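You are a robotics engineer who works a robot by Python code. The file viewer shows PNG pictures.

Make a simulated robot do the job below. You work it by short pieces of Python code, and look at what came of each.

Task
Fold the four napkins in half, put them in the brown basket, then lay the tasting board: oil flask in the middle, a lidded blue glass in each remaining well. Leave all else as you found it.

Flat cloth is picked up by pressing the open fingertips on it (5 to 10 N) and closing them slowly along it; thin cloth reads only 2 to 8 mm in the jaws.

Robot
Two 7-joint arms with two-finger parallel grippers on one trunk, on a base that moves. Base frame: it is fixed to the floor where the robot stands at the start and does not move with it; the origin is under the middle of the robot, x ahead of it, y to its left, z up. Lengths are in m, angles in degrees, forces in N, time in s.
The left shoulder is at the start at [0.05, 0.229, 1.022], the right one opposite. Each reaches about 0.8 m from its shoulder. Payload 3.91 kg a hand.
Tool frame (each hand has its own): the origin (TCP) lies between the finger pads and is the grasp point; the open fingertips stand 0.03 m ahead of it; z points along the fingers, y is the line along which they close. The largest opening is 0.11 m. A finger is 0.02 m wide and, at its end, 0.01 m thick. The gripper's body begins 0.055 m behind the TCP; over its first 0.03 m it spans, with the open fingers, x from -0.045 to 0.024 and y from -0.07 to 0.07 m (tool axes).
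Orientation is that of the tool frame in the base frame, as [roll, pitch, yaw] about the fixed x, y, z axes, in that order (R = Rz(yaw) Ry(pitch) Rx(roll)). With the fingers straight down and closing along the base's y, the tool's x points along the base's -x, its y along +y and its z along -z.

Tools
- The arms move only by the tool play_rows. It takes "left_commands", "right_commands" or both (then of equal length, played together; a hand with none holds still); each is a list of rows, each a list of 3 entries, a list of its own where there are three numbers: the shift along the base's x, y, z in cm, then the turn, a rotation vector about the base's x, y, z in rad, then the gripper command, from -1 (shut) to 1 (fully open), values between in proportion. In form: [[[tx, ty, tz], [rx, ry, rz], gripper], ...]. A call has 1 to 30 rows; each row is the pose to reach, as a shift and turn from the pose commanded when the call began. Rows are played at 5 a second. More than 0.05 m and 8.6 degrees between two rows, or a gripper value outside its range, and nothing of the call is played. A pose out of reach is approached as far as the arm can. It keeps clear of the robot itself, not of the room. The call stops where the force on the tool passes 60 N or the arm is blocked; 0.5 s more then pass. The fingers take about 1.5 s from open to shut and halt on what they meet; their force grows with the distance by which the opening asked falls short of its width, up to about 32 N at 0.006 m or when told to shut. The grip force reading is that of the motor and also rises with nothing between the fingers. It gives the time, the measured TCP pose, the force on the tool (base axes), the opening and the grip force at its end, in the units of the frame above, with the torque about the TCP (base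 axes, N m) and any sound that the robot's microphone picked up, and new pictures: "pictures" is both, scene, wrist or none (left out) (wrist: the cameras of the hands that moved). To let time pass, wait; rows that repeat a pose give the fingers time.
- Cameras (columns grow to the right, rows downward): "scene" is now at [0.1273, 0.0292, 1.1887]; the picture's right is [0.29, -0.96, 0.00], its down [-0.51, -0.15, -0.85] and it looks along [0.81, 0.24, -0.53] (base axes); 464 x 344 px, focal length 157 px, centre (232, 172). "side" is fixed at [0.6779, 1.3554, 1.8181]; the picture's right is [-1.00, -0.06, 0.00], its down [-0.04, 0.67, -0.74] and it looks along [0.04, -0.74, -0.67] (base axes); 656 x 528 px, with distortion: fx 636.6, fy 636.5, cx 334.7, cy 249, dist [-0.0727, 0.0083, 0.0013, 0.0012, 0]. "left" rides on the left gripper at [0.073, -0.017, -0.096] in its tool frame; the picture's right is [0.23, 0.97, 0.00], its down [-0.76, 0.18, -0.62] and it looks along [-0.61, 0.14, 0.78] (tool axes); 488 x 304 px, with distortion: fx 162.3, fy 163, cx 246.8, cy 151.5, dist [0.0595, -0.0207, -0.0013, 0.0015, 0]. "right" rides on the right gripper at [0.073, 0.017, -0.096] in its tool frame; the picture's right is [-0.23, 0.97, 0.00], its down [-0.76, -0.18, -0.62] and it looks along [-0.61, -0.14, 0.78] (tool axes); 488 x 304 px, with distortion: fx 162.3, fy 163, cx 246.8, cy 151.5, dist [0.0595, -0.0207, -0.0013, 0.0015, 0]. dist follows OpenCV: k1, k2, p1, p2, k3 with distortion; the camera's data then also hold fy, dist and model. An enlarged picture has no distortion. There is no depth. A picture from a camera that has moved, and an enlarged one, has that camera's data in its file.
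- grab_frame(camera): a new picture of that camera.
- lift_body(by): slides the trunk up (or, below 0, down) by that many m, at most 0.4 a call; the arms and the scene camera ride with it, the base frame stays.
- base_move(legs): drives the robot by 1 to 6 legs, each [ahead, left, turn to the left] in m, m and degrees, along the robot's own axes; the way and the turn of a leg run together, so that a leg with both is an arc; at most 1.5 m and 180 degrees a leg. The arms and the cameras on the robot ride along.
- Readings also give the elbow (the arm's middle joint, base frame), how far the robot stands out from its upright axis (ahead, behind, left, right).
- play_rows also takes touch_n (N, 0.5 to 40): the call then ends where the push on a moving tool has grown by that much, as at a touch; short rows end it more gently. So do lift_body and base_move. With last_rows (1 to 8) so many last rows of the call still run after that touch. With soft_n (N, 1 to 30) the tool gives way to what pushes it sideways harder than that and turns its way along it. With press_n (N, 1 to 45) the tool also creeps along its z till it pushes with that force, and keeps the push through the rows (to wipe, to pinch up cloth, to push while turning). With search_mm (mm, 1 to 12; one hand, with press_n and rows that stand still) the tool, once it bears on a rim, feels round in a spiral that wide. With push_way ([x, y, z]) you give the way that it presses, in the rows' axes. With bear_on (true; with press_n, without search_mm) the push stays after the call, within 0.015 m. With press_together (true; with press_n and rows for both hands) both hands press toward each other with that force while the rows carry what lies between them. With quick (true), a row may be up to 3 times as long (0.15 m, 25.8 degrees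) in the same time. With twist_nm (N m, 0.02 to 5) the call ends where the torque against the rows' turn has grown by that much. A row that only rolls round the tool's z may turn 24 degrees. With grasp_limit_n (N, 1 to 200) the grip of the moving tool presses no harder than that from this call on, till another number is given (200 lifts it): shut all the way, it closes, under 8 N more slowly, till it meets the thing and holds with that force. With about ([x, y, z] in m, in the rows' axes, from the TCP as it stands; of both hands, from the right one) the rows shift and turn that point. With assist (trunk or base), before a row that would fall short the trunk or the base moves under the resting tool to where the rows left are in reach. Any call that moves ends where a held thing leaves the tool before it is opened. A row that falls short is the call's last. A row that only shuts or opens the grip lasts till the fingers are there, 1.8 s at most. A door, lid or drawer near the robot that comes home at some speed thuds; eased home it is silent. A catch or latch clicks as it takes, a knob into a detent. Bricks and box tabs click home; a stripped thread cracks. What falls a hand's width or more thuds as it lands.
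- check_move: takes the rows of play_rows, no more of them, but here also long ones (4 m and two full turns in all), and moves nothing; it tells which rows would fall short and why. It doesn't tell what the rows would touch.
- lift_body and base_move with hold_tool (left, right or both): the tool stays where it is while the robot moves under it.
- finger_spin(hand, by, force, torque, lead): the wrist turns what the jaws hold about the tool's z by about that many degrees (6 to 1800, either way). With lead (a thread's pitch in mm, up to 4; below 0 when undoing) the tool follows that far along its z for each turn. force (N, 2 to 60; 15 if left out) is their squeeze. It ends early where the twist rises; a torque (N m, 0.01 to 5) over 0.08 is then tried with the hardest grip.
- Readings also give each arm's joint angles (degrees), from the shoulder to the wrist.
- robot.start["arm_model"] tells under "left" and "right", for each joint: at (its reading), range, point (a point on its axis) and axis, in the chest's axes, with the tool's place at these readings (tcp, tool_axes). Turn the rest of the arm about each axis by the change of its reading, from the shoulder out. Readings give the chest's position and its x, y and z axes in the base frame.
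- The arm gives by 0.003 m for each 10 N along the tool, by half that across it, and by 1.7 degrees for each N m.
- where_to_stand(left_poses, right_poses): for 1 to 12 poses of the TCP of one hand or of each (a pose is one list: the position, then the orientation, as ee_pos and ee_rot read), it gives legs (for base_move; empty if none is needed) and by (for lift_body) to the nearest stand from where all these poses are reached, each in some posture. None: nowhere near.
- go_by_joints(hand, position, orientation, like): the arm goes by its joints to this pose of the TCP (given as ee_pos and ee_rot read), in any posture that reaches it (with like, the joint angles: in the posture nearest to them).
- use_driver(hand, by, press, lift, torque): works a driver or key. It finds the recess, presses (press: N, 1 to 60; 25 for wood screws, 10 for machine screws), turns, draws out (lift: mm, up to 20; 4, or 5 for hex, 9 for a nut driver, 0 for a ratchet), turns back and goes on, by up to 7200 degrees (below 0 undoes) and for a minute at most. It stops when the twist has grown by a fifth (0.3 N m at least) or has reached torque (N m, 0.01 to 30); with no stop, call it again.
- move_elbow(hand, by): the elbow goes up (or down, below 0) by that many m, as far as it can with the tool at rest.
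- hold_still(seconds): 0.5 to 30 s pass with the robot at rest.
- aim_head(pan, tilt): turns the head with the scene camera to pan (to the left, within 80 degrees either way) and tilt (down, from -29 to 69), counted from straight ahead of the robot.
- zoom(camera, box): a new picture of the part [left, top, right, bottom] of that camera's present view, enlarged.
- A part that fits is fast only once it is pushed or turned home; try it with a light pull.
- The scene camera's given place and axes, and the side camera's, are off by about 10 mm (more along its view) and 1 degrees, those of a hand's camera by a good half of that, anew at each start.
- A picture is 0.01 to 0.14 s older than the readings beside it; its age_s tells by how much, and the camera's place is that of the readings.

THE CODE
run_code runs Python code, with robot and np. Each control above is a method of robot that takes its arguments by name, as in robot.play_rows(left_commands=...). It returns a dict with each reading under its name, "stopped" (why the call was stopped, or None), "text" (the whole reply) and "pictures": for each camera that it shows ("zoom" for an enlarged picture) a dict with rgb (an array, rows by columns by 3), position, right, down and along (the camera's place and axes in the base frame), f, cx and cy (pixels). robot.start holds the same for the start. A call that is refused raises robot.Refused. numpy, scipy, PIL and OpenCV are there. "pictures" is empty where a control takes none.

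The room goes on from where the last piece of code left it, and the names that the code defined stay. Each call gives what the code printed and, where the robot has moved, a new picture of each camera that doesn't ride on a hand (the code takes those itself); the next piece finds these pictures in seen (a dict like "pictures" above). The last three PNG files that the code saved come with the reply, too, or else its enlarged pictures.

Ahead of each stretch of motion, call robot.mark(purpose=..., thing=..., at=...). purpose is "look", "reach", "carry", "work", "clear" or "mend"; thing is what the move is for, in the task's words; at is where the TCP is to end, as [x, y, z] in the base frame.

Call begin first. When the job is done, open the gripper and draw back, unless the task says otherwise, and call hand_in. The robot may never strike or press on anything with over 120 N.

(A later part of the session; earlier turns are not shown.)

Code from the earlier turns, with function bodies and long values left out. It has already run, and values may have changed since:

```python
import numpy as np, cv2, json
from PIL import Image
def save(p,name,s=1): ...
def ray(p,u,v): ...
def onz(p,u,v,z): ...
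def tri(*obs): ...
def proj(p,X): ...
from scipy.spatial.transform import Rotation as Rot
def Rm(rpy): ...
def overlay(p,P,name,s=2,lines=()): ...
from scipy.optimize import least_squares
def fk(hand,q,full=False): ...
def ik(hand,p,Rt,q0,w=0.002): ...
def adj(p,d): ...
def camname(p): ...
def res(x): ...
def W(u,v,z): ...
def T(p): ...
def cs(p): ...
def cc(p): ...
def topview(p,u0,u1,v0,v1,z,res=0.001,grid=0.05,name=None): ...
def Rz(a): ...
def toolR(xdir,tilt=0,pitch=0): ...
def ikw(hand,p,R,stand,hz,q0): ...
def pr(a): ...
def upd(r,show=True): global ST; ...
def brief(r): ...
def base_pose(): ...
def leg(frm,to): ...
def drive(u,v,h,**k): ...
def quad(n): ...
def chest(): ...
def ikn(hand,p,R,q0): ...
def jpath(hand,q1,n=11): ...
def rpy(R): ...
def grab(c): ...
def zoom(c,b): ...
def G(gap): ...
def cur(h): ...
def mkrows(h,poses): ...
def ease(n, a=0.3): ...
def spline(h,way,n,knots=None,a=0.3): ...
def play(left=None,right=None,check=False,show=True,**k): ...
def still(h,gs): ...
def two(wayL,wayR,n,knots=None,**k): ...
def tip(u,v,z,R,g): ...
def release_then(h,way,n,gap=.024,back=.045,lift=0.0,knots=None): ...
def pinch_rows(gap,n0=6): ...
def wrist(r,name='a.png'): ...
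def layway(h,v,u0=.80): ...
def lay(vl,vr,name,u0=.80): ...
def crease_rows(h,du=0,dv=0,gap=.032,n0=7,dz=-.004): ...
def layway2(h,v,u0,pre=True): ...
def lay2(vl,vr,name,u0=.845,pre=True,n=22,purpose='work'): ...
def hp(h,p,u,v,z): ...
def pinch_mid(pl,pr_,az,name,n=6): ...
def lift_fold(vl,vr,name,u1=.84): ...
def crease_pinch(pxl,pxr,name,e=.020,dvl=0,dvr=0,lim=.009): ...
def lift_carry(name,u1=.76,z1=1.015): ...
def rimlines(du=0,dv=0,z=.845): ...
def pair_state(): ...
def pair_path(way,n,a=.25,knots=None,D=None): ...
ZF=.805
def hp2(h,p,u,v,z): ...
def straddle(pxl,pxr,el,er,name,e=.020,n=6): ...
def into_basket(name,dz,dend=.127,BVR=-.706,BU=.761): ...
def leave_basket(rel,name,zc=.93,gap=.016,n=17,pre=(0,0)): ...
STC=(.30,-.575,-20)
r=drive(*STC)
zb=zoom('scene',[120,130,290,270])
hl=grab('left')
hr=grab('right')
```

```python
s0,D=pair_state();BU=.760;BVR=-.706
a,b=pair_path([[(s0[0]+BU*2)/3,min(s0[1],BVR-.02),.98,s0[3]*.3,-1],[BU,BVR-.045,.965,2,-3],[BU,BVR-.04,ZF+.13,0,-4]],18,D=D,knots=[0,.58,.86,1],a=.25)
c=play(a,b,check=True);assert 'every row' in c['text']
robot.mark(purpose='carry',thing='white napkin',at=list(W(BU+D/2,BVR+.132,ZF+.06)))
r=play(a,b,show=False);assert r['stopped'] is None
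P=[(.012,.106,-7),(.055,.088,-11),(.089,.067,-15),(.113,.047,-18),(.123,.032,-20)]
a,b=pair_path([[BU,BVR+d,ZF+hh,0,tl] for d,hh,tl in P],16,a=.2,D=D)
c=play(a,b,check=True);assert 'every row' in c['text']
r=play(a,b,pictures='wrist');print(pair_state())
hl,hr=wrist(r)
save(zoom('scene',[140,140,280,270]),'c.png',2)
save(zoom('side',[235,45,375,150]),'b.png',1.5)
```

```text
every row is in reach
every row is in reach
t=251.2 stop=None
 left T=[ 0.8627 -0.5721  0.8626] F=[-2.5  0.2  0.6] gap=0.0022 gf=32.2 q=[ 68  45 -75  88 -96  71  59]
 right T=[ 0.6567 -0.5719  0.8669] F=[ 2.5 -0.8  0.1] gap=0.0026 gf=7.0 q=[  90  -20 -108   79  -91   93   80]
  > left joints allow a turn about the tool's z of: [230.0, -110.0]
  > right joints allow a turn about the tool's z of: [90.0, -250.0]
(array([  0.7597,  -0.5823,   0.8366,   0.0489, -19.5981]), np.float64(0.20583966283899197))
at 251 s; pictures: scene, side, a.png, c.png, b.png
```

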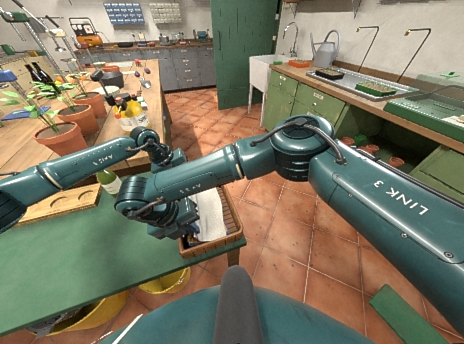

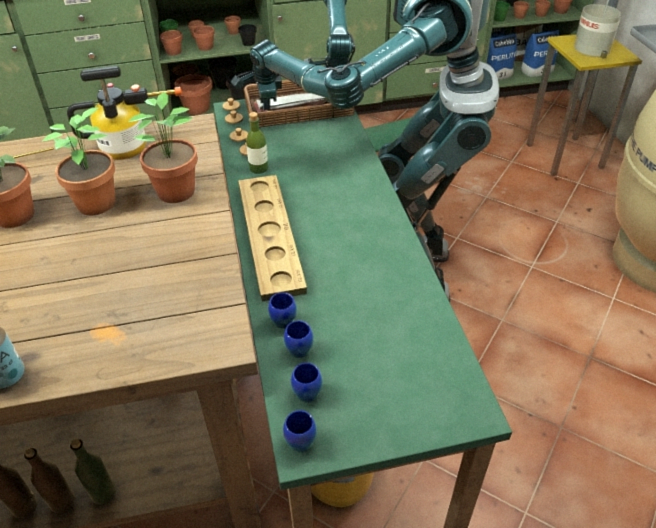

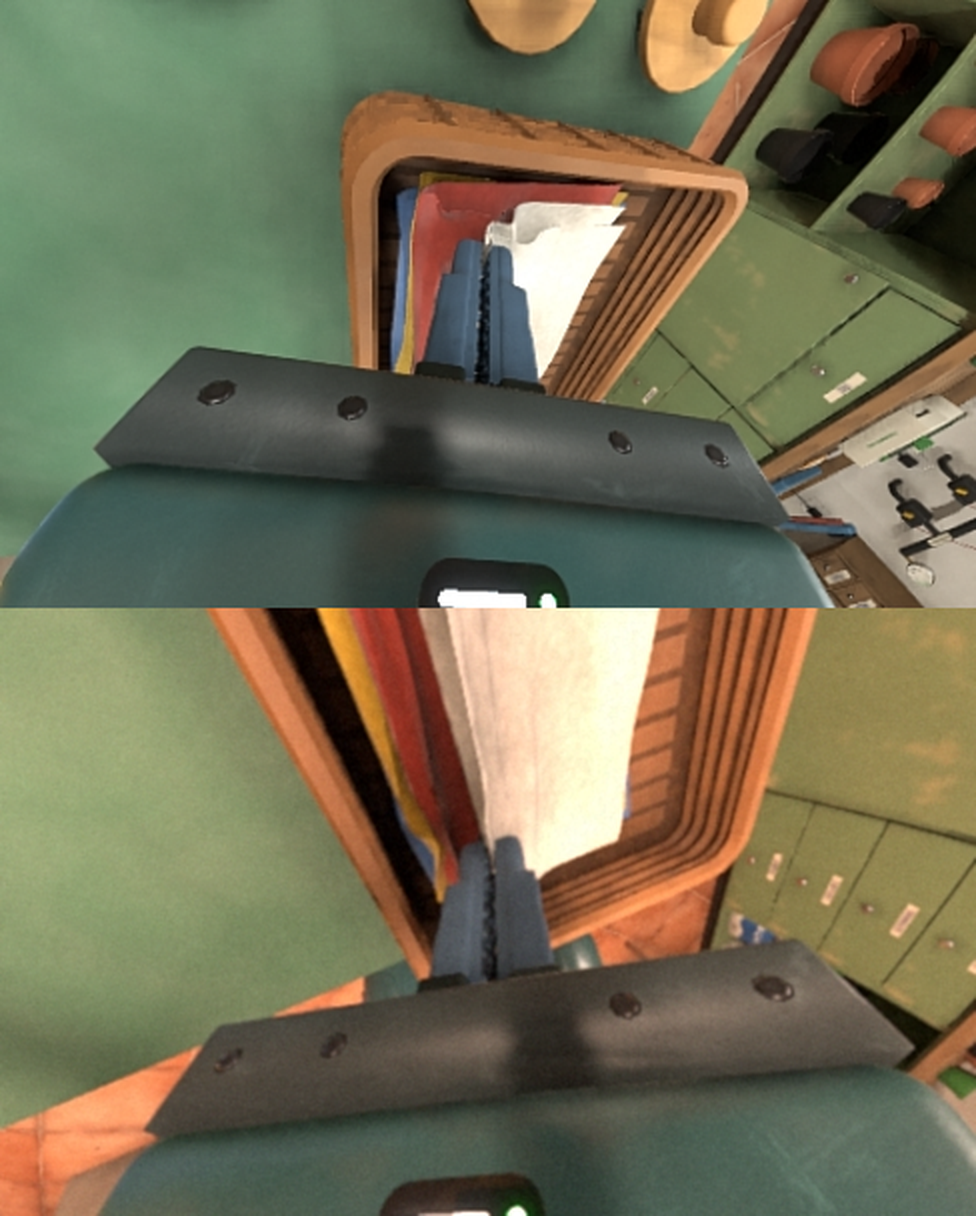

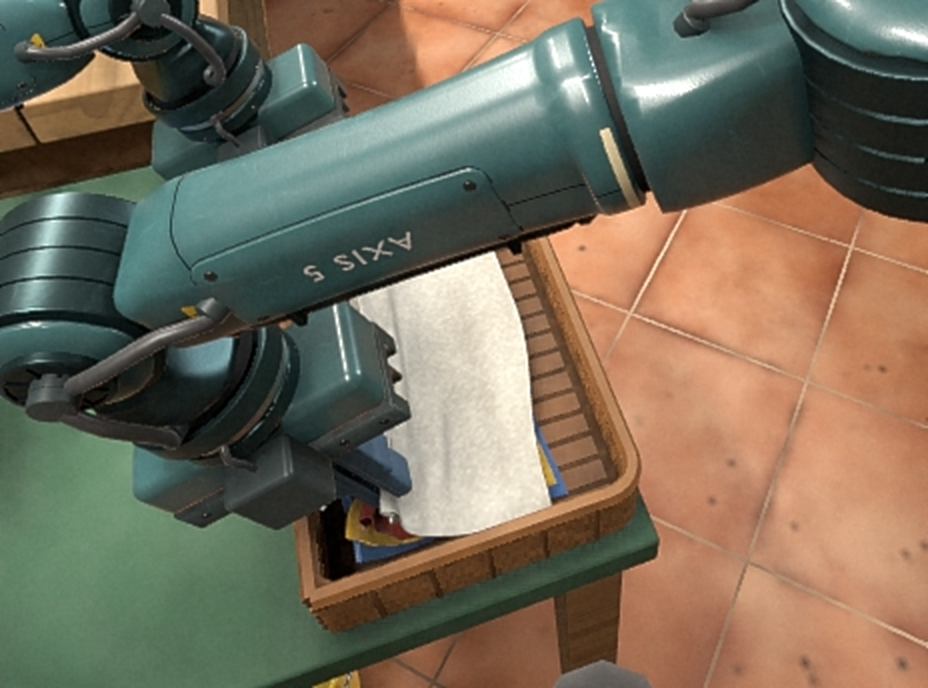

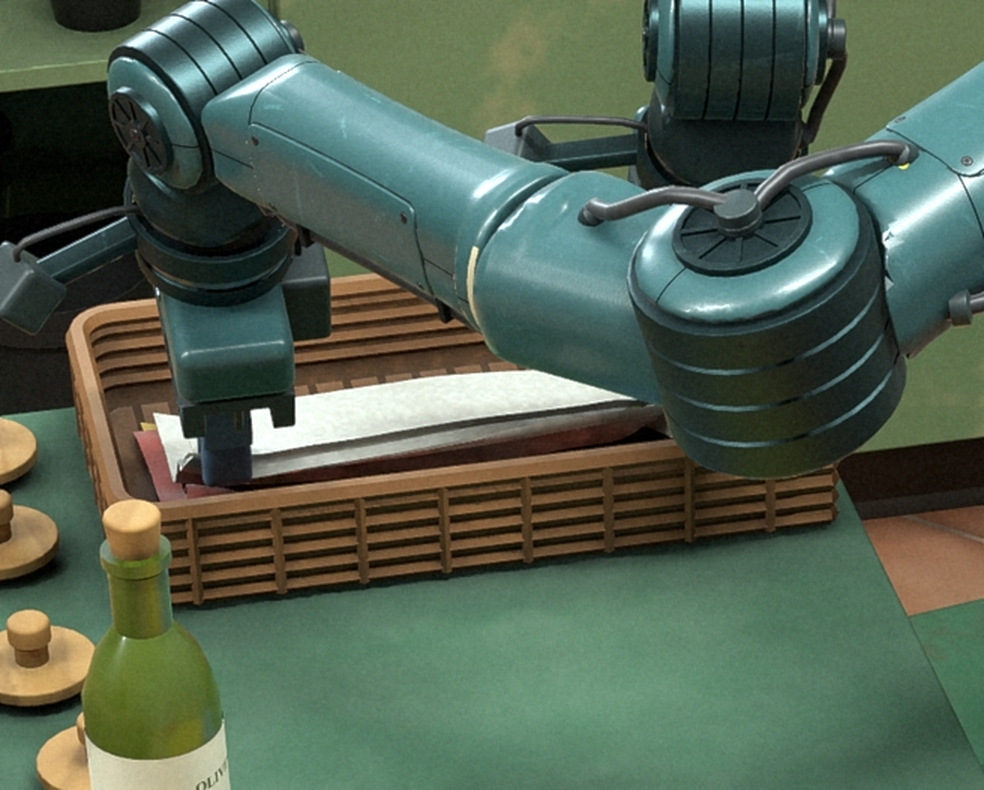

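```python
GL=[(.970,.511),(.9365,.412),(.933,.307),(.951,.226)];WL=[.124,.039,-.049,-.137,-.222];LD=[(.940,-.415),(.961,-.496),(.965,-.595),(.965,-.675)]
print('pitch test',T(toolR(0,0,60)[:,2]),T(toolR(0,0,60)[:,0]))
qa=[80,30,-80,70,-95,90,0]
def tst(lbl,hand,u,v,z,R,st_,hz,j7):
    a=ikw(hand,W(u,v,z),R,st_,hz,qa[:6]+[j7]);print('  ',lbl,hand,pr(a))
for hz in(1.11,):
    S1=(.42,-.18,0);S2=(.42,.04,0)
    print('S1',hz)
    tst('flask','right',.927,-.3285,.87,toolR(5,0,55),S1,hz,0);tst('well3','right',.938,-.049,.88,toolR(25,0,55),S1,hz,0)
    tst('g4','left',*GL[3],.853,toolR(-70),S1,hz,-40);tst('g3','left',*GL[2],.853,toolR(-70),S1,hz,-40)
    tst('w5','left',.938,WL[4],.863,toolR(-90),S1,hz,-40);tst('w4','left',.938,WL[3],.863,toolR(-90),S1,hz,-40)
    tst('lid4','right',*LD[3],.845,toolR(-90),S1,hz,120);tst('lid3','right',*LD[2],.845,toolR(-90),S1,hz,120)
    tst('lid4b','right',*LD[3],.845,toolR(0),S1,hz,20);
    tst('w5','right',.938,WL[4],.91,toolR(-90),S1,hz,120);tst('w4','right',.938,WL[3],.91,toolR(-90),S1,hz,120)
    print('S2')
    tst('g2','left',*GL[1],.853,toolR(90),S2,hz,100);tst('g1','left',*GL[0],.853,toolR(90),S2,hz,100)
    tst('w2','left',.938,WL[1],.863,toolR(90),S2,hz,120);tst('w1','left',.938,WL[0],.863,toolR(90),S2,hz,120)
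    tst('lid2','right',*LD[1],.845,toolR(45),S2,hz,-20);tst('lid1','right',*LD[0],.845,toolR(45),S2,hz,-20)
    tst('w2','right',.938,WL[1],.91,toolR(90),S2,hz,-40);tst('w1','right',.938,WL[0],.91,toolR(90),S2,hz,-40)
zp=zoom('side',[380,50,540,200]);save(zp,'a.png',1.5)
zl=zoom('side',[215,90,285,180]);save(zl,'b.png',1.5);print({k:v for k,v in zl.items() if k!='rgb'})
```

```text
pitch test [ 0.866  0.    -0.5  ] [0.5   0.    0.866]
S1 1.11
   flask right [ 103   36 -133  121 -164   62  115] e=0.001 0.2 [ 0.72 -0.58  1.16]
   well3 right [  66    4  -86   91 -164   67   70] e=0.000 0.0 [ 0.76 -0.41  0.99]
   g4 left [ 76  55 -81  72 -97  86 -53] e=0.000 0.0 [0.66 0.29 1.07]
   g3 left [ 76  61 -80  66 -95  85 -66] e=0.000 0.0 [0.63 0.31 1.07]
   w5 left [  80    0  -85   62 -101   89  -29] e=0.000 0.0 [0.78 0.03 1.06]
   w4 left [  80   15  -85   76 -100   90  -30] e=0.000 0.0 [0.77 0.11 1.06]
   lid4 right [ 77  53 -80  51 -96  84  88] e=0.000 0.0 [ 0.67 -0.64  1.07]
   lid3 right [ 76  52 -81  66 -97  85 103] e=0.000 0.0 [ 0.67 -0.64  1.06]
   lid4b right [ 77  53 -80  51 -96  84  -2] e=0.000 0.0 [ 0.67 -0.64  1.07]
   w5 right [ 83  15 -82  76 -98  95 150] e=0.000 0.0 [ 0.77 -0.47  1.08]
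   w4 right [ 84   0 -83  63 -98  94 152] e=0.000 0.0 [ 0.78 -0.39  1.08]
S2
   g2 left [ 75  56 -80  80 -98  86 114] e=0.000 0.0 [0.65 0.51 1.07]
   g1 left [ 77  52 -80  55 -96  86  92] e=0.000 0.0 [0.67 0.5  1.07]
   w2 left [  79    8  -84   69 -101   90  151] e=0.000 0.0 [0.77 0.29 1.05]
   w1 left [  78   22  -83   80 -101   91  147] e=0.000 0.0 [0.76 0.37 1.05]
   lid2 right [ 77  52 -80  42 -95  84 -56] e=0.000 0.0 [ 0.67 -0.42  1.07]
   lid1 right [ 75  59 -81  68 -96  84 -36] e=0.000 0.0 [ 0.64 -0.44  1.07]
   w2 right [ 84   8 -83  71 -97  94 -28] e=0.000 0.0 [ 0.78 -0.22  1.08]
   w1 right [ 85  -8 -83  53 -98  93 -29] e=0.000 0.0 [ 0.77 -0.13  1.09]
{'position': array([0.6779, 1.3554, 1.8181]), 'right': array([-0.9983, -0.0588,  0.    ]), 'down': array([-0.0394,  0.6693, -0.7419]), 'along': array([ 0.0436, -0.7406, -0.6705]), 'f': 3679.0, 'cx': 820.9, 'cy': 927.1, 'age_s': 0.095}
at 251 s; pictures: a.png, b.png
```

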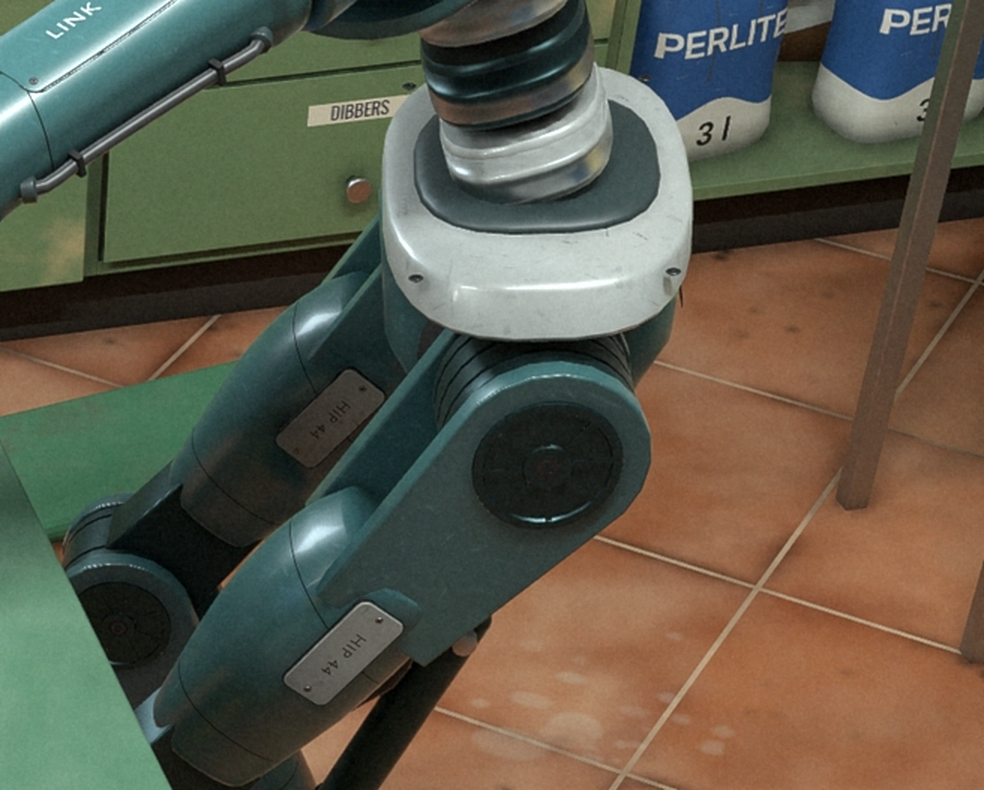

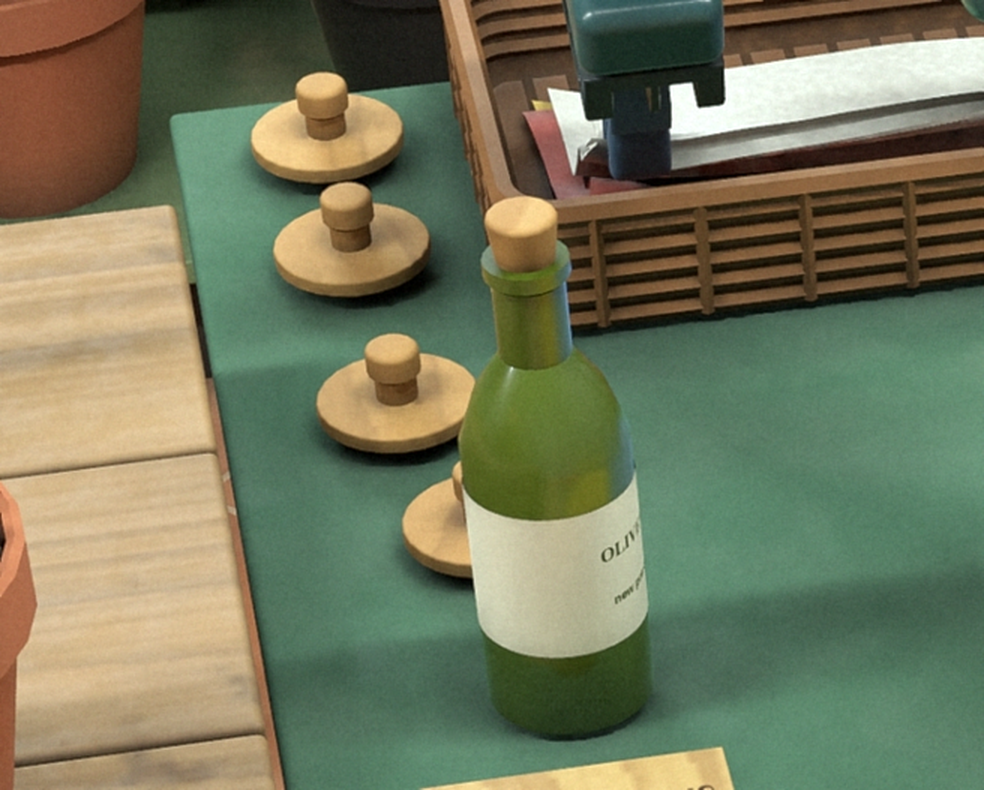

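```python
S1=(.42,-.18,0)
tst('flask','right',.927,-.3285,.878,toolR(35,0,50),S1,1.14,40);tst('well3','right',.938,-.049,.89,toolR(35,0,50),S1,1.14,40)
tst('pre','right',.852,-.381,.957,toolR(35,0,50),S1,1.14,40)
def relpose(ahead,left,z,az,pitch=0):
    bu,bv,bh=base_pose();m=np.array([bu,bv])+Rz(bh)[:2,:2]@np.array([ahead,left]);return W(m[0],m[1],z),toolR(az+bh,0,pitch)
g16=G(.016);g75=G(.078)
pl,Rl=relpose(.38,.30,1.0,0);pr_,Rr_=relpose(.425,-.205,.962,35,50);print(T(pl),T(pr_))
kn=[0,.2,.55,1]
a=release_then('left',[(W(.835,-.49,.955),toolR(-6,-10),G(.03)),(pl,Rl,g75)],19,knots=kn,gap=.016)
b=release_then('right',[(W(.645,-.66,.955),toolR(5,-8,15),G(.03)),(pr_,Rr_,g75)],19,knots=kn,gap=.016)
def steps(rows):
    return max(np.linalg.norm(q[0]-p[0]) for p,q in zip(rows,rows[1:])),max(np.degrees(Rot.from_matrix(q[1]@p[1].T).magnitude()) for p,q in zip(rows,rows[1:]))
print(steps(a),steps(b))
c=play(a,b,check=True)
```

```text
flask right [  56   55  -76  114 -140   40   36] e=0.000 0.0 [ 0.63 -0.65  1.04]
   well3 right [  67    7  -86   89 -154   58   58] e=0.000 0.0 [ 0.76 -0.43  1.02]
   pre right [  67   76  -80  134 -129   41   36] e=0.000 0.0 [ 0.56 -0.71  1.11]
[ 0.7671 -0.4156  1.    ] [ 0.6418 -0.9069  0.962 ]
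(np.float64(0.01865390416496863), np.float64(2.494696150299258)) (np.float64(0.03779667456941376), np.float64(5.681206005425388))
every row is in reach
at 251 s; pictures: scene, side
```

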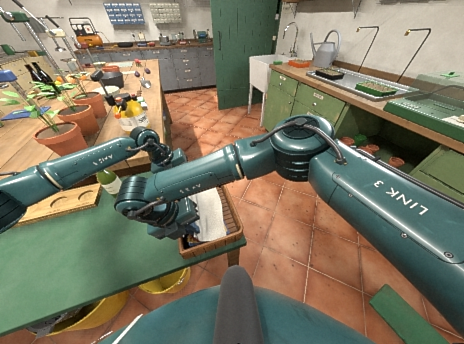

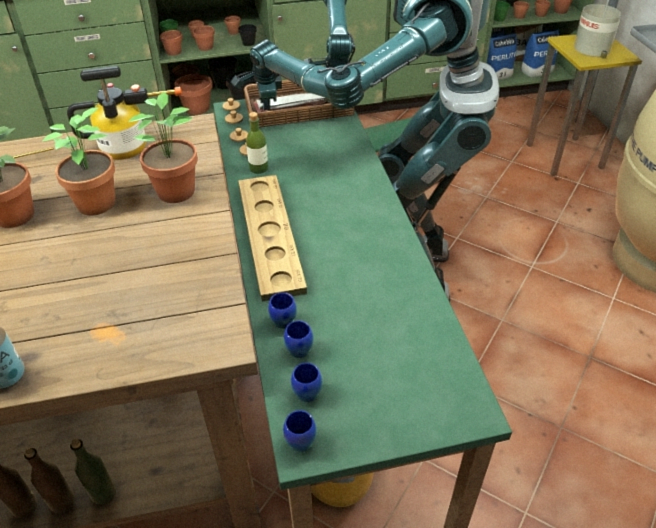

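```python
robot.mark(purpose='clear',thing='white napkin',at=list(pl))
r=play(a,b)
zb=zoom('scene',[150,160,275,270]);save(zb,'c.png',2)
topview(cc(zb),.58,.95,-.76,-.50,.818,res=.0004,grid=.02,name='b.png')
save(zoom('side',[235,65,365,135]),'a.png',1.5)
```

```text
t=255.8 stop=None
 left T=[ 0.7675 -0.4163  1.0002] F=[0.2 0.5 0.4] gap=0.0775 gf=0.1 q=[ 81  70 -70 119 -87 102  49]
 right T=[ 0.6413 -0.9072  0.9626] F=[-0.3 -0.2  0.1] gap=0.0775 gf=0.1 q=[  96   76 -110  135 -130   36   43]
  > left joints allow a turn about the tool's z of: [220.0, -120.0]
  > right joints allow a turn about the tool's z of: [130.0, -230.0]
at 256 s; pictures: scene, side, c.png, b.png, a.png
```

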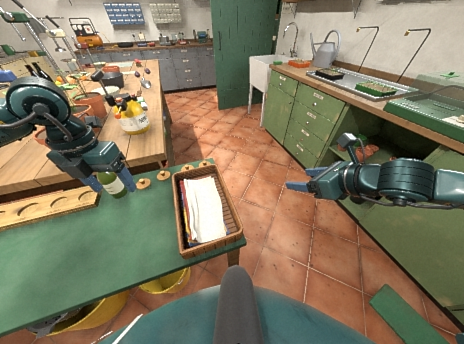

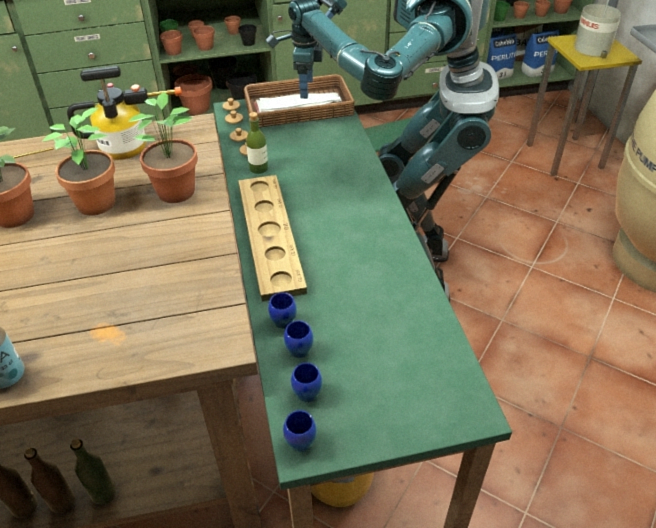

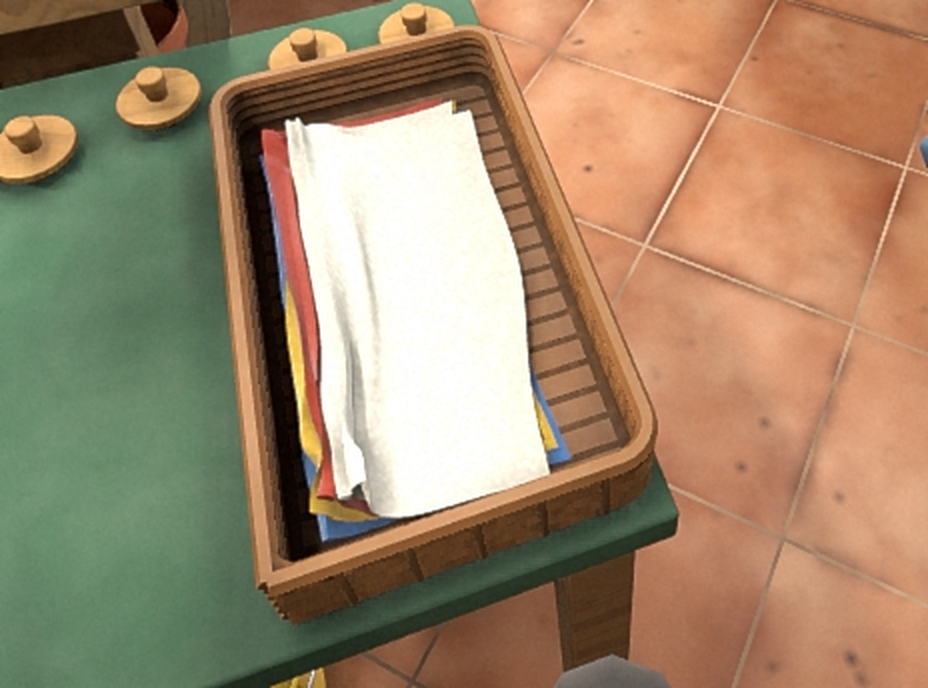

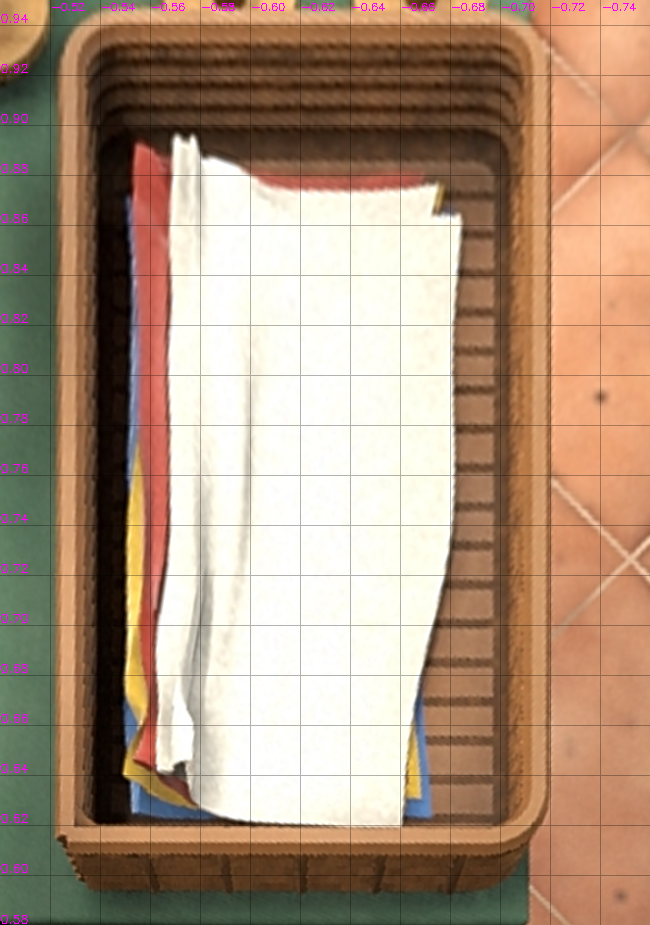

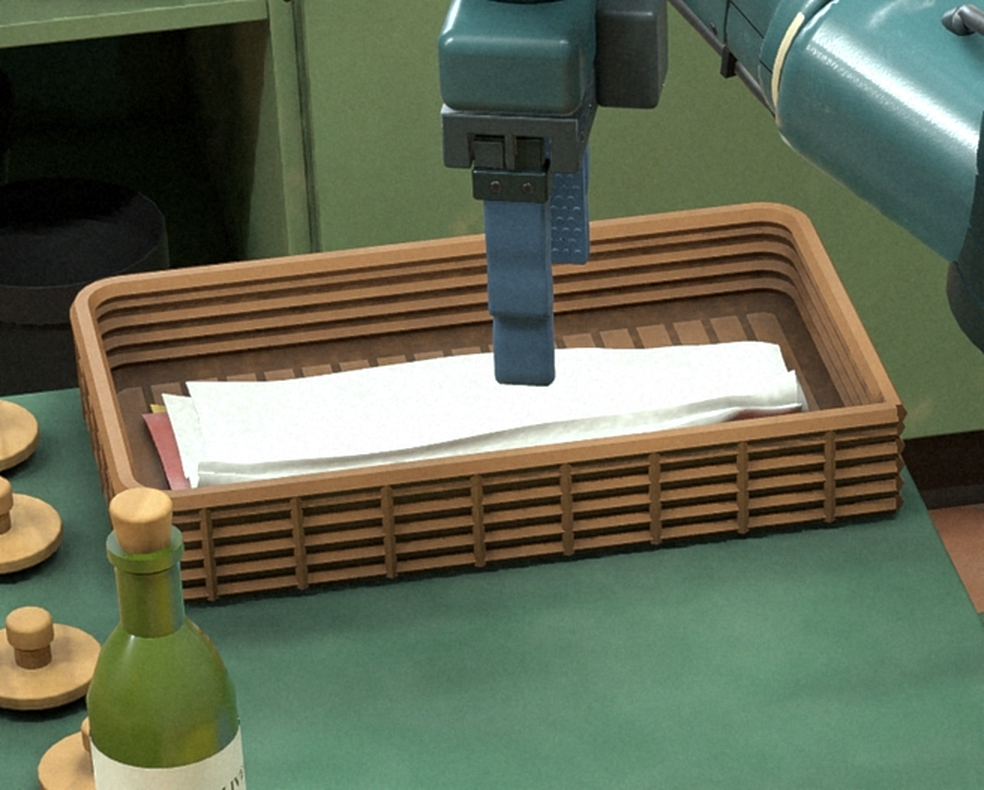

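```python
z1=zoom('scene',[180,205,240,255]);z2=zoom('side',[300,75,360,120]);z3=zoom('side',[245,85,305,130]);z4=zoom('scene',[172,165,232,210])
Image.fromarray(np.hstack([np.array(Image.fromarray(z1['rgb']).resize((656,486))),np.array(Image.fromarray(z4['rgb']).resize((656,486)))])).save('a.png')
Image.fromarray(np.hstack([z2['rgb'],z3['rgb']])).save('b.png');print(z1['rgb'].shape,z2['rgb'].shape)
```

```text
(344, 464, 3) (527, 656, 3)
at 256 s; pictures: a.png, b.png
```

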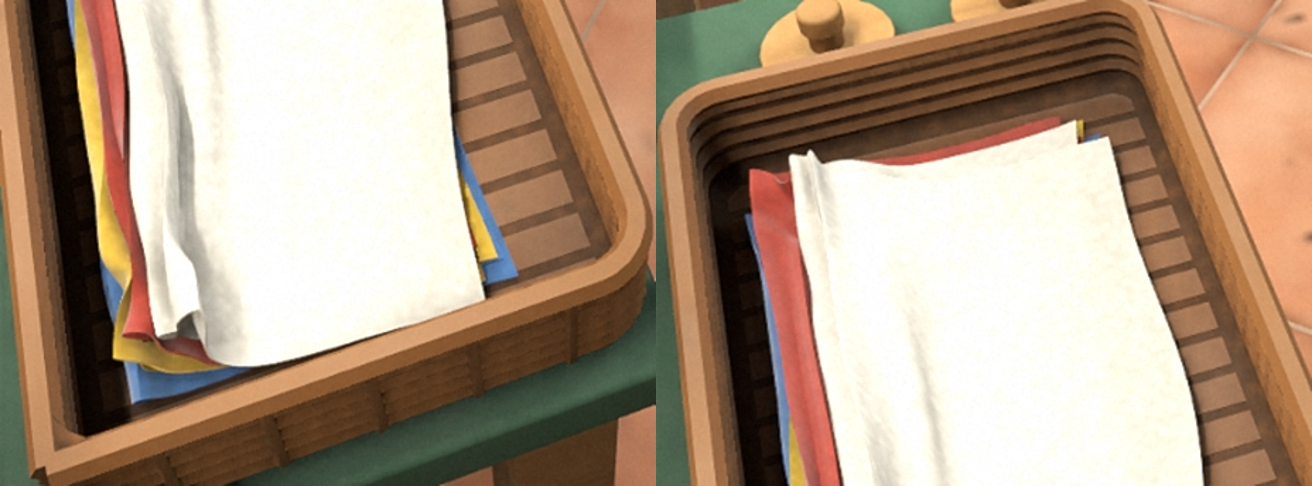

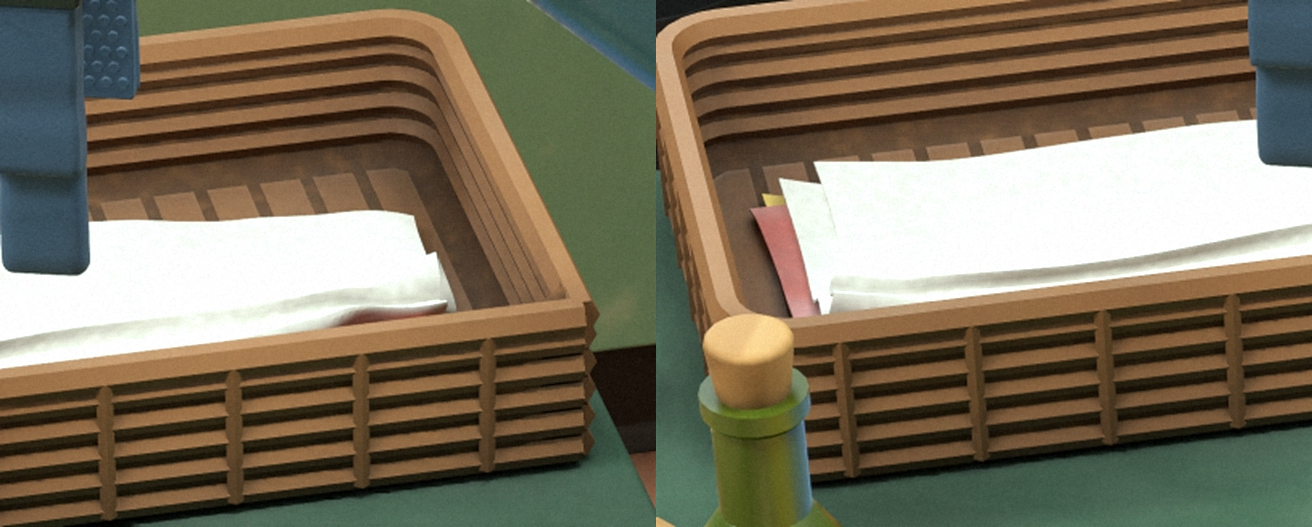

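```python
k=464/656
for nm,o in {'near crease top':[(cc(z1),197*k,312*k),(cs(z2),437,253)],'near crease low':[(cc(z1),157*k,338*k),(cs(z2),446,301)],'near open':[(cc(z1),485*k,298*k),(cs(z2),413,215)],
 'far open top':[(cc(z4),(1109-656)*k,137*k),(cs(z3),815-656,162)],'far open low':[(cc(z4),(1076-656)*k,121*k),(cs(z3),780-656,179)],'far crease':[(cc(z4),(811-656)*k,151*k),(cs(z3),831-656,280)],'rim corner':[(cc(z1),47*k,466*k),(cs(z2),585,303)]}.items():
    x,e=tri(*o);print(nm,T(x),np.round(e,4))
```

```text
near crease top [ 0.6362 -0.5791  0.8427] [0.0026 0.0026]
near crease low [ 0.6365 -0.566   0.8348] [0.0029 0.0029]
near open [ 0.6249 -0.6621  0.8087] [0.0016 0.0016]
far open top [ 0.873  -0.6873  0.809 ] [0.0018 0.0018]
far open low [ 0.8844 -0.6772  0.8105] [0.0019 0.0019]
far crease [ 0.8814 -0.58    0.8326] [0.0019 0.0019]
rim corner [ 0.6054 -0.5339  0.8484] [0.0021 0.0021]
at 256 s; pictures: none, as the robot has not moved
```

```python
robot.mark(purpose='reach',thing='oil flask',at=list(W(.927,-.3285,.878)))
r=drive(*S1)
hr=grab('right');save(hr,'a.png',2)
zs1=zoom('scene',[150,130,330,260]);save(zs1,'b.png',2)
```

```text
leg [ 0.043  0.407 19.4  ]
t=262.6 stop=stopped in leg 1: the robot was blocked (the scanner: something stands in the base's way); the commanded pose is now the measured one
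 left T=[ 0.8072 -0.0977  1.0006] F=[0.3 0.1 0.1] gap=0.0775 gf=0.0 q=[ 81  70 -70 119 -87 102  49]
 right T=[ 0.7841 -0.6043  0.963 ] F=[ 0.  -0.6 -0.1] gap=0.0775 gf=0.1 q=[  96   76 -110  135 -130   36   43]
  > stops so far: 1
  > stopped in leg 1: the robot was blocked (the scanner: something stands in the base's way); the commanded pose is now the measured one
base [ 0.39   -0.3472 -7.8   ] chest [0.4701, -0.2238, 1.1413]
at 263 s; pictures: scene, side, a.png, b.png
```

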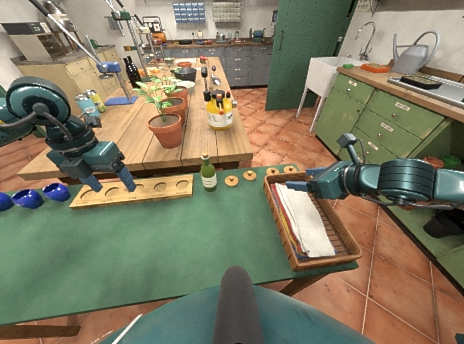

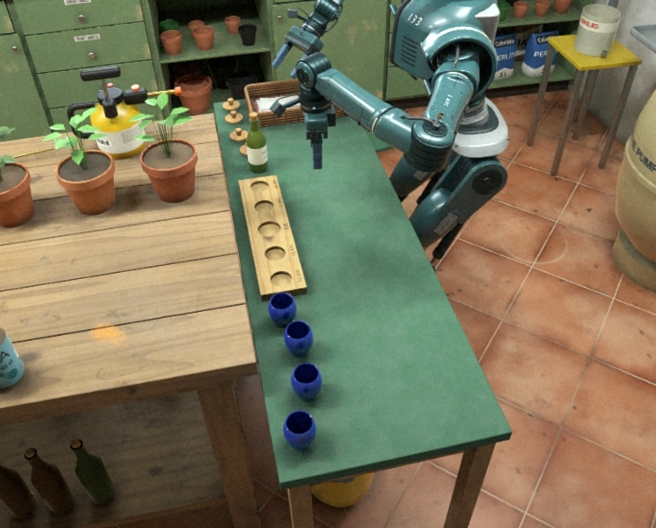

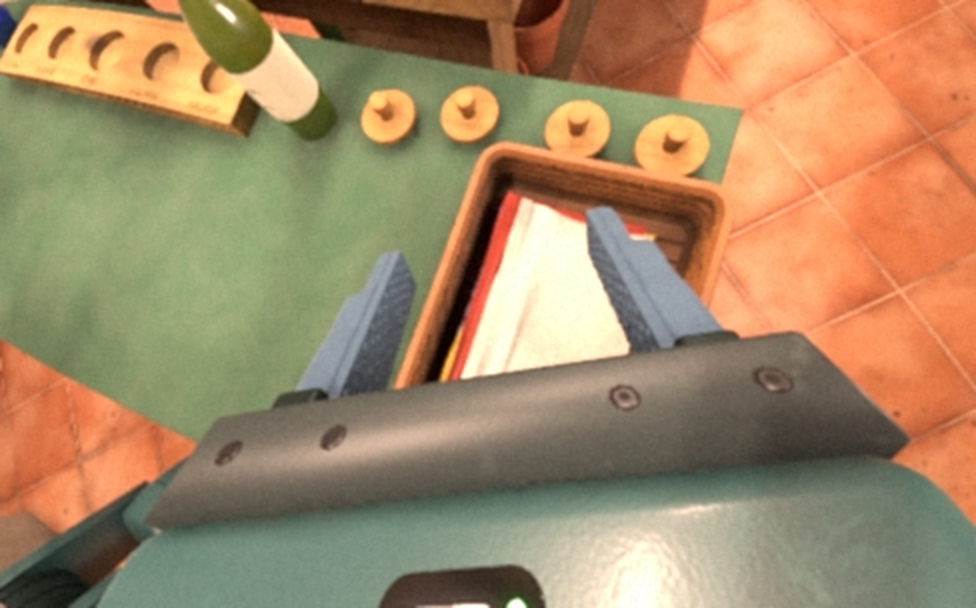

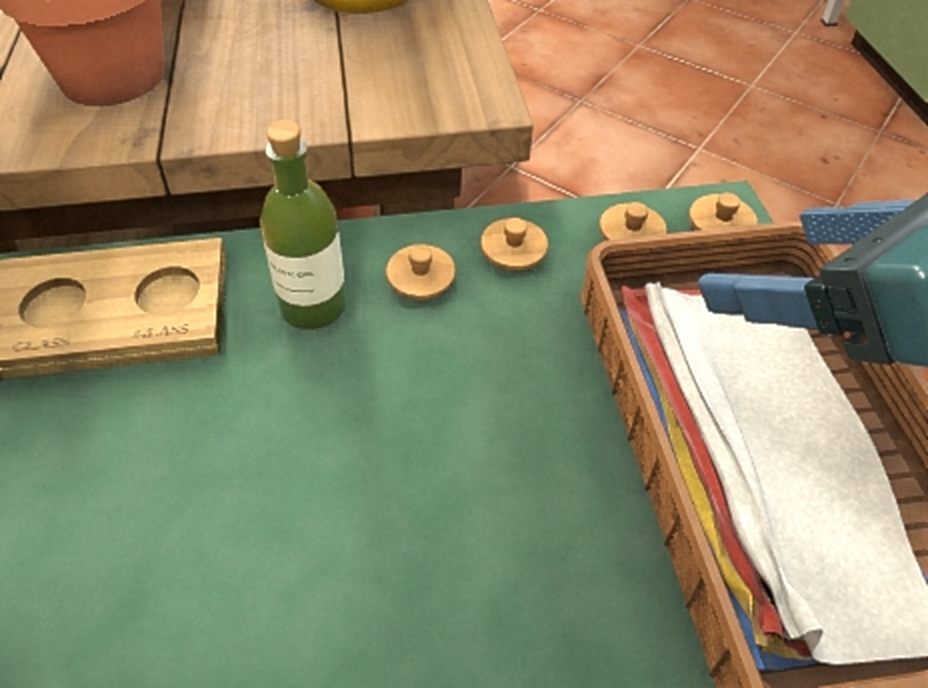

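```python
S1=(.36,-.16,0)
robot.mark(purpose='reach',thing='oil flask',at=list(W(.927,-.3285,.878)))
r=drive(*S1)
hr=grab('right');save(hr,'a.png',2)
zs1=zoom('scene',[170,130,330,250]);save(zs1,'b.png',2)
zs0=zoom('scene',[40,130,200,250]);save(zs0,'c.png',2)
```

```text
leg [-0.043  0.185  7.8  ]
t=265.0 stop=None
 left T=[0.7419 0.1453 1.0007] F=[ 0.1 -0.1 -0.1] gap=0.0775 gf=0.1 q=[ 81  70 -70 119 -87 102  49]
 right T=[ 0.7859 -0.3598  0.9628] F=[-0.1 -0.6  0.1] gap=0.0775 gf=0.1 q=[  96   76 -110  135 -130   36   43]
  > stops so far: 1
base [ 0.3555 -0.1547  0.1   ] chest [0.3889, -0.0501, 1.1411]
at 265 s; pictures: scene, side, a.png, b.png, c.png
```

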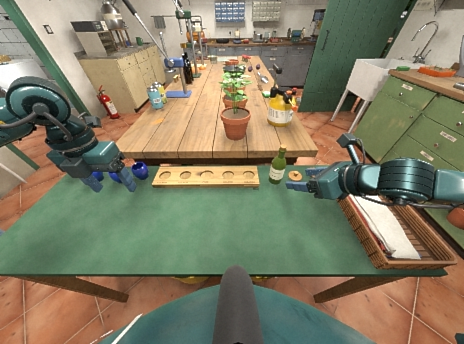

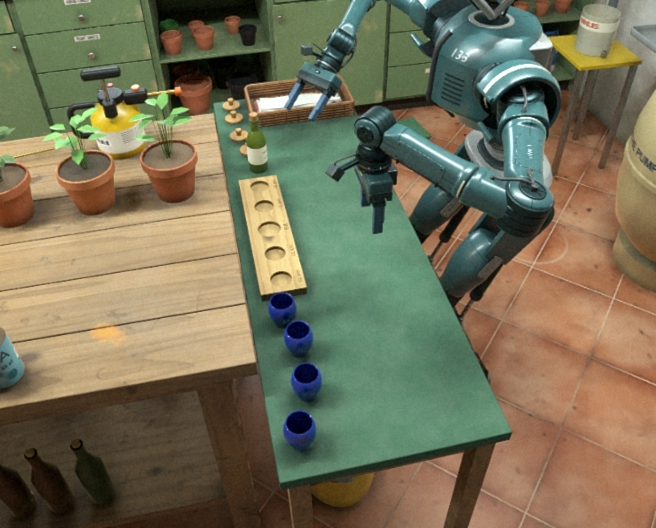

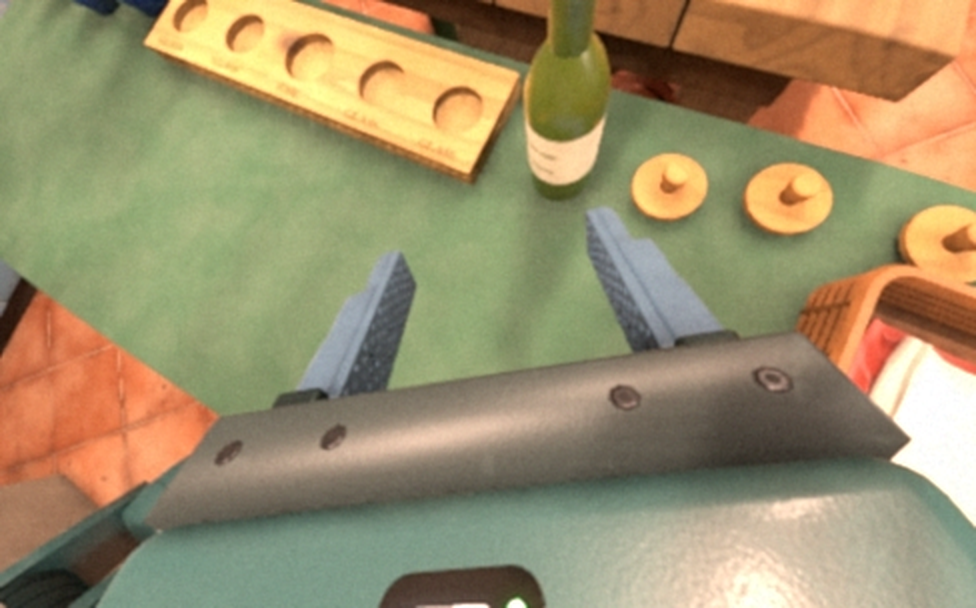

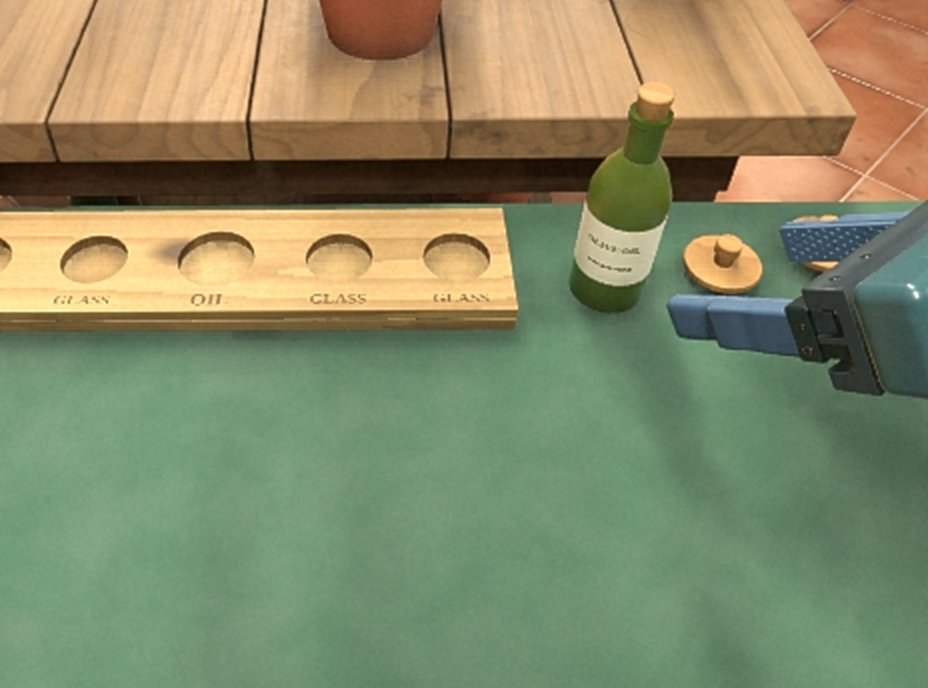

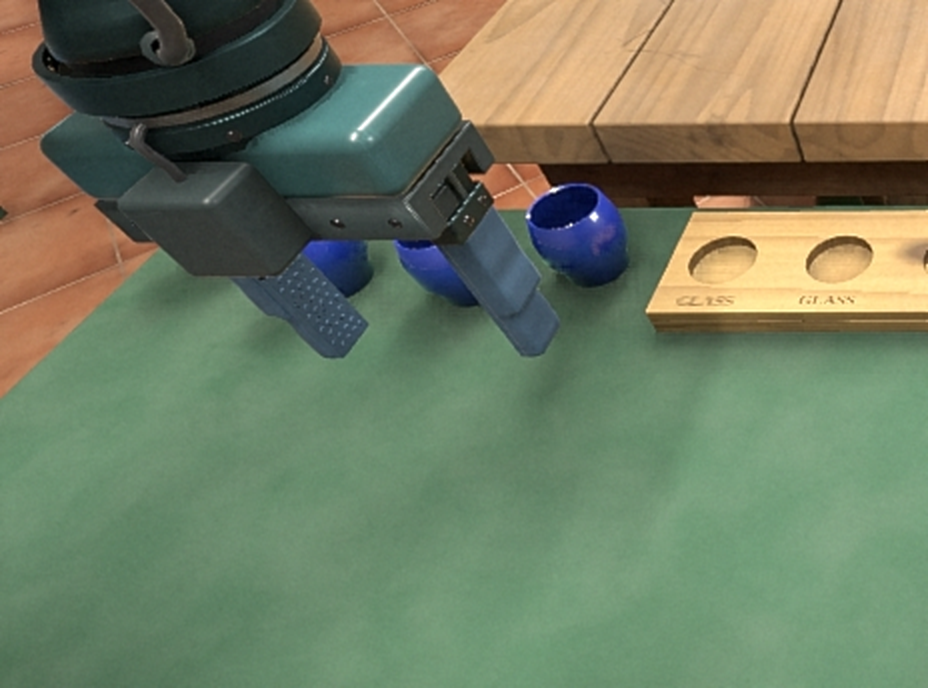

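```python
from scipy.ndimage import map_coordinates,gaussian_filter
def circ(c,r,n=90,a0=0,a1=360):
    a=np.radians(np.linspace(a0,a1,n));return np.array([W(c[0]+r*np.cos(x),c[1]+r*np.sin(x),c[2]) for x in a])
def edges(p,c,r,band=.004,a0=0,a1=360,n=72,sig=1.0):
    im=gaussian_filter(p['rgb'].astype(float),(sig,sig,0));out=[]
    rs=np.linspace(r-band,r+band,41)
    for x in np.radians(np.linspace(a0,a1,n,endpoint=False)):
        P=np.array([W(c[0]+q*np.cos(x),c[1]+q*np.sin(x),c[2]) for q in rs]);uv=proj(p,P)
        if uv.min()<1 or uv[:,0].max()>im.shape[1]-2 or uv[:,1].max()>im.shape[0]-2: continue
        val=np.stack([map_coordinates(im[...,k],[uv[:,1],uv[:,0]],order=1) for k in range(3)],1)
        g=np.linalg.norm(np.gradient(val,axis=0),axis=1);i=int(np.argmax(g[1:-1]))+1
        out.append((uv[i],g[i]))
    return out
def fitc(ps,c,r,free='r',bands=(.005,.003,.002),arcs=None,sig=1.0):
    ps=ps if isinstance(ps,list) else [ps];c=np.array(c,float);arcs=arcs or [(0,360)]*len(ps)
    for band in bands:
        R=[[ray(p,*uv) for uv,g in edges(p,c,r,band,*ar,sig=sig)] for p,ar in zip(ps,arcs)]
        O=np.array([T(o) for rr in R for o,d in rr]);D=np.array([T(d) for rr in R for o,d in rr])
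        def un(x): return np.array([x[0],x[1],x[2] if 'z' in free else c[2]]),(x[3] if 'r' in free else r)
        def f(x):
            cc_,rr=un(x);X=O+D*((cc_[2]-O[:,2])/D[:,2])[:,None]
            return np.r_[(np.linalg.norm(X[:,:2]-cc_[:2],axis=1)-rr)/.0004,(x[2]-c[2])*1,(x[3]-r)*1]
        s=least_squares(f,[*c,r],loss='cauchy');c,r=un(s.x)
    return c,r,float(np.median(np.abs(s.fun[:-2]))*.4)
def zoomat(cam,P,half,base=None):
    b=base if base is not None else grab(cam)
    b={'scene':cc,'side':cs}.get(cam,lambda x:x)(b)
    u,v=proj(b,P)[0];h,w=b['rgb'].shape[:2];hy=half*h/w
    l=int(np.clip(u-half,0,w-2*half));t_=int(np.clip(v-hy,0,h-2*hy))
    z=zoom(cam,[l,t_,int(l+2*half),int(t_+2*hy)])
    return {'scene':cc,'side':cs}.get(cam,lambda x:x)(z)
def drawc(p,cs_,s=2):
    im=cv2.resize(np.ascontiguousarray(p['rgb']),None,fx=s,fy=s,interpolation=cv2.INTER_CUBIC)
    for c,r in cs_:
        for u,v in (proj(p,circ(c,r,37))+.5)*s-.5: cv2.circle(im,(int(round(u*16)),int(round(v*16))),20,(255,0,255),-1,cv2.LINE_AA,4)
    return im
def tile(ims,name,cols=2,w=640):
    ims=[cv2.resize(i,(w,int(w*.78)),interpolation=cv2.INTER_AREA) if i.shape[1]>=w else cv2.resize(i,(w,int(w*.78)),interpolation=cv2.INTER_CUBIC) for i in ims]
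    while len(ims)%cols: ims.append(np.zeros_like(ims[0]))
    Image.fromarray(np.vstack([np.hstack(ims[i:i+cols]) for i in range(0,len(ims),cols)])).save(name)
bs=grab('scene');bd=grab('side');ims=[];WS=[];WD=[]
for i,v in enumerate(WL):
    r0=.028 if i==2 else .024
    p=zoomat('scene',W(.938,v,.82),39,bs);c,r_,e=fitc(p,[.938,v+.003,.82],r0);WS.append(c);ims.append(drawc(p,[(c,r_)]))
    p=zoomat('side',W(.938,v,.82),55,bd);c2,r2,e2=fitc(p,[.938,v,.82],r0);WD.append(c2)
    if i in(2,): ims.append(drawc(p,[(c2,r2)]))
    print(i,c,round(r_,4),round(e,2),'|',c2,round(r2,4),round(e2,2))
tile(ims,'a.png',3,480)
```

```text
0 [0.9347 0.1249 0.82  ] 0.0239 0.19 | [0.9381 0.1255 0.82  ] 0.024 0.07
1 [0.9346 0.0406 0.82  ] 0.0239 0.17 | [0.9382 0.0413 0.82  ] 0.024 0.09
2 [ 0.9342 -0.0476  0.82  ] 0.0275 0.17 | [ 0.9383 -0.047   0.82  ] 0.0275 0.13
3 [ 0.9341 -0.136   0.82  ] 0.0239 0.16 | [ 0.9383 -0.135   0.82  ] 0.024 0.12
4 [ 0.9338 -0.2203  0.82  ] 0.024 0.13 | [ 0.9385 -0.2192  0.82  ] 0.024 0.11
at 265 s; pictures: a.png
```

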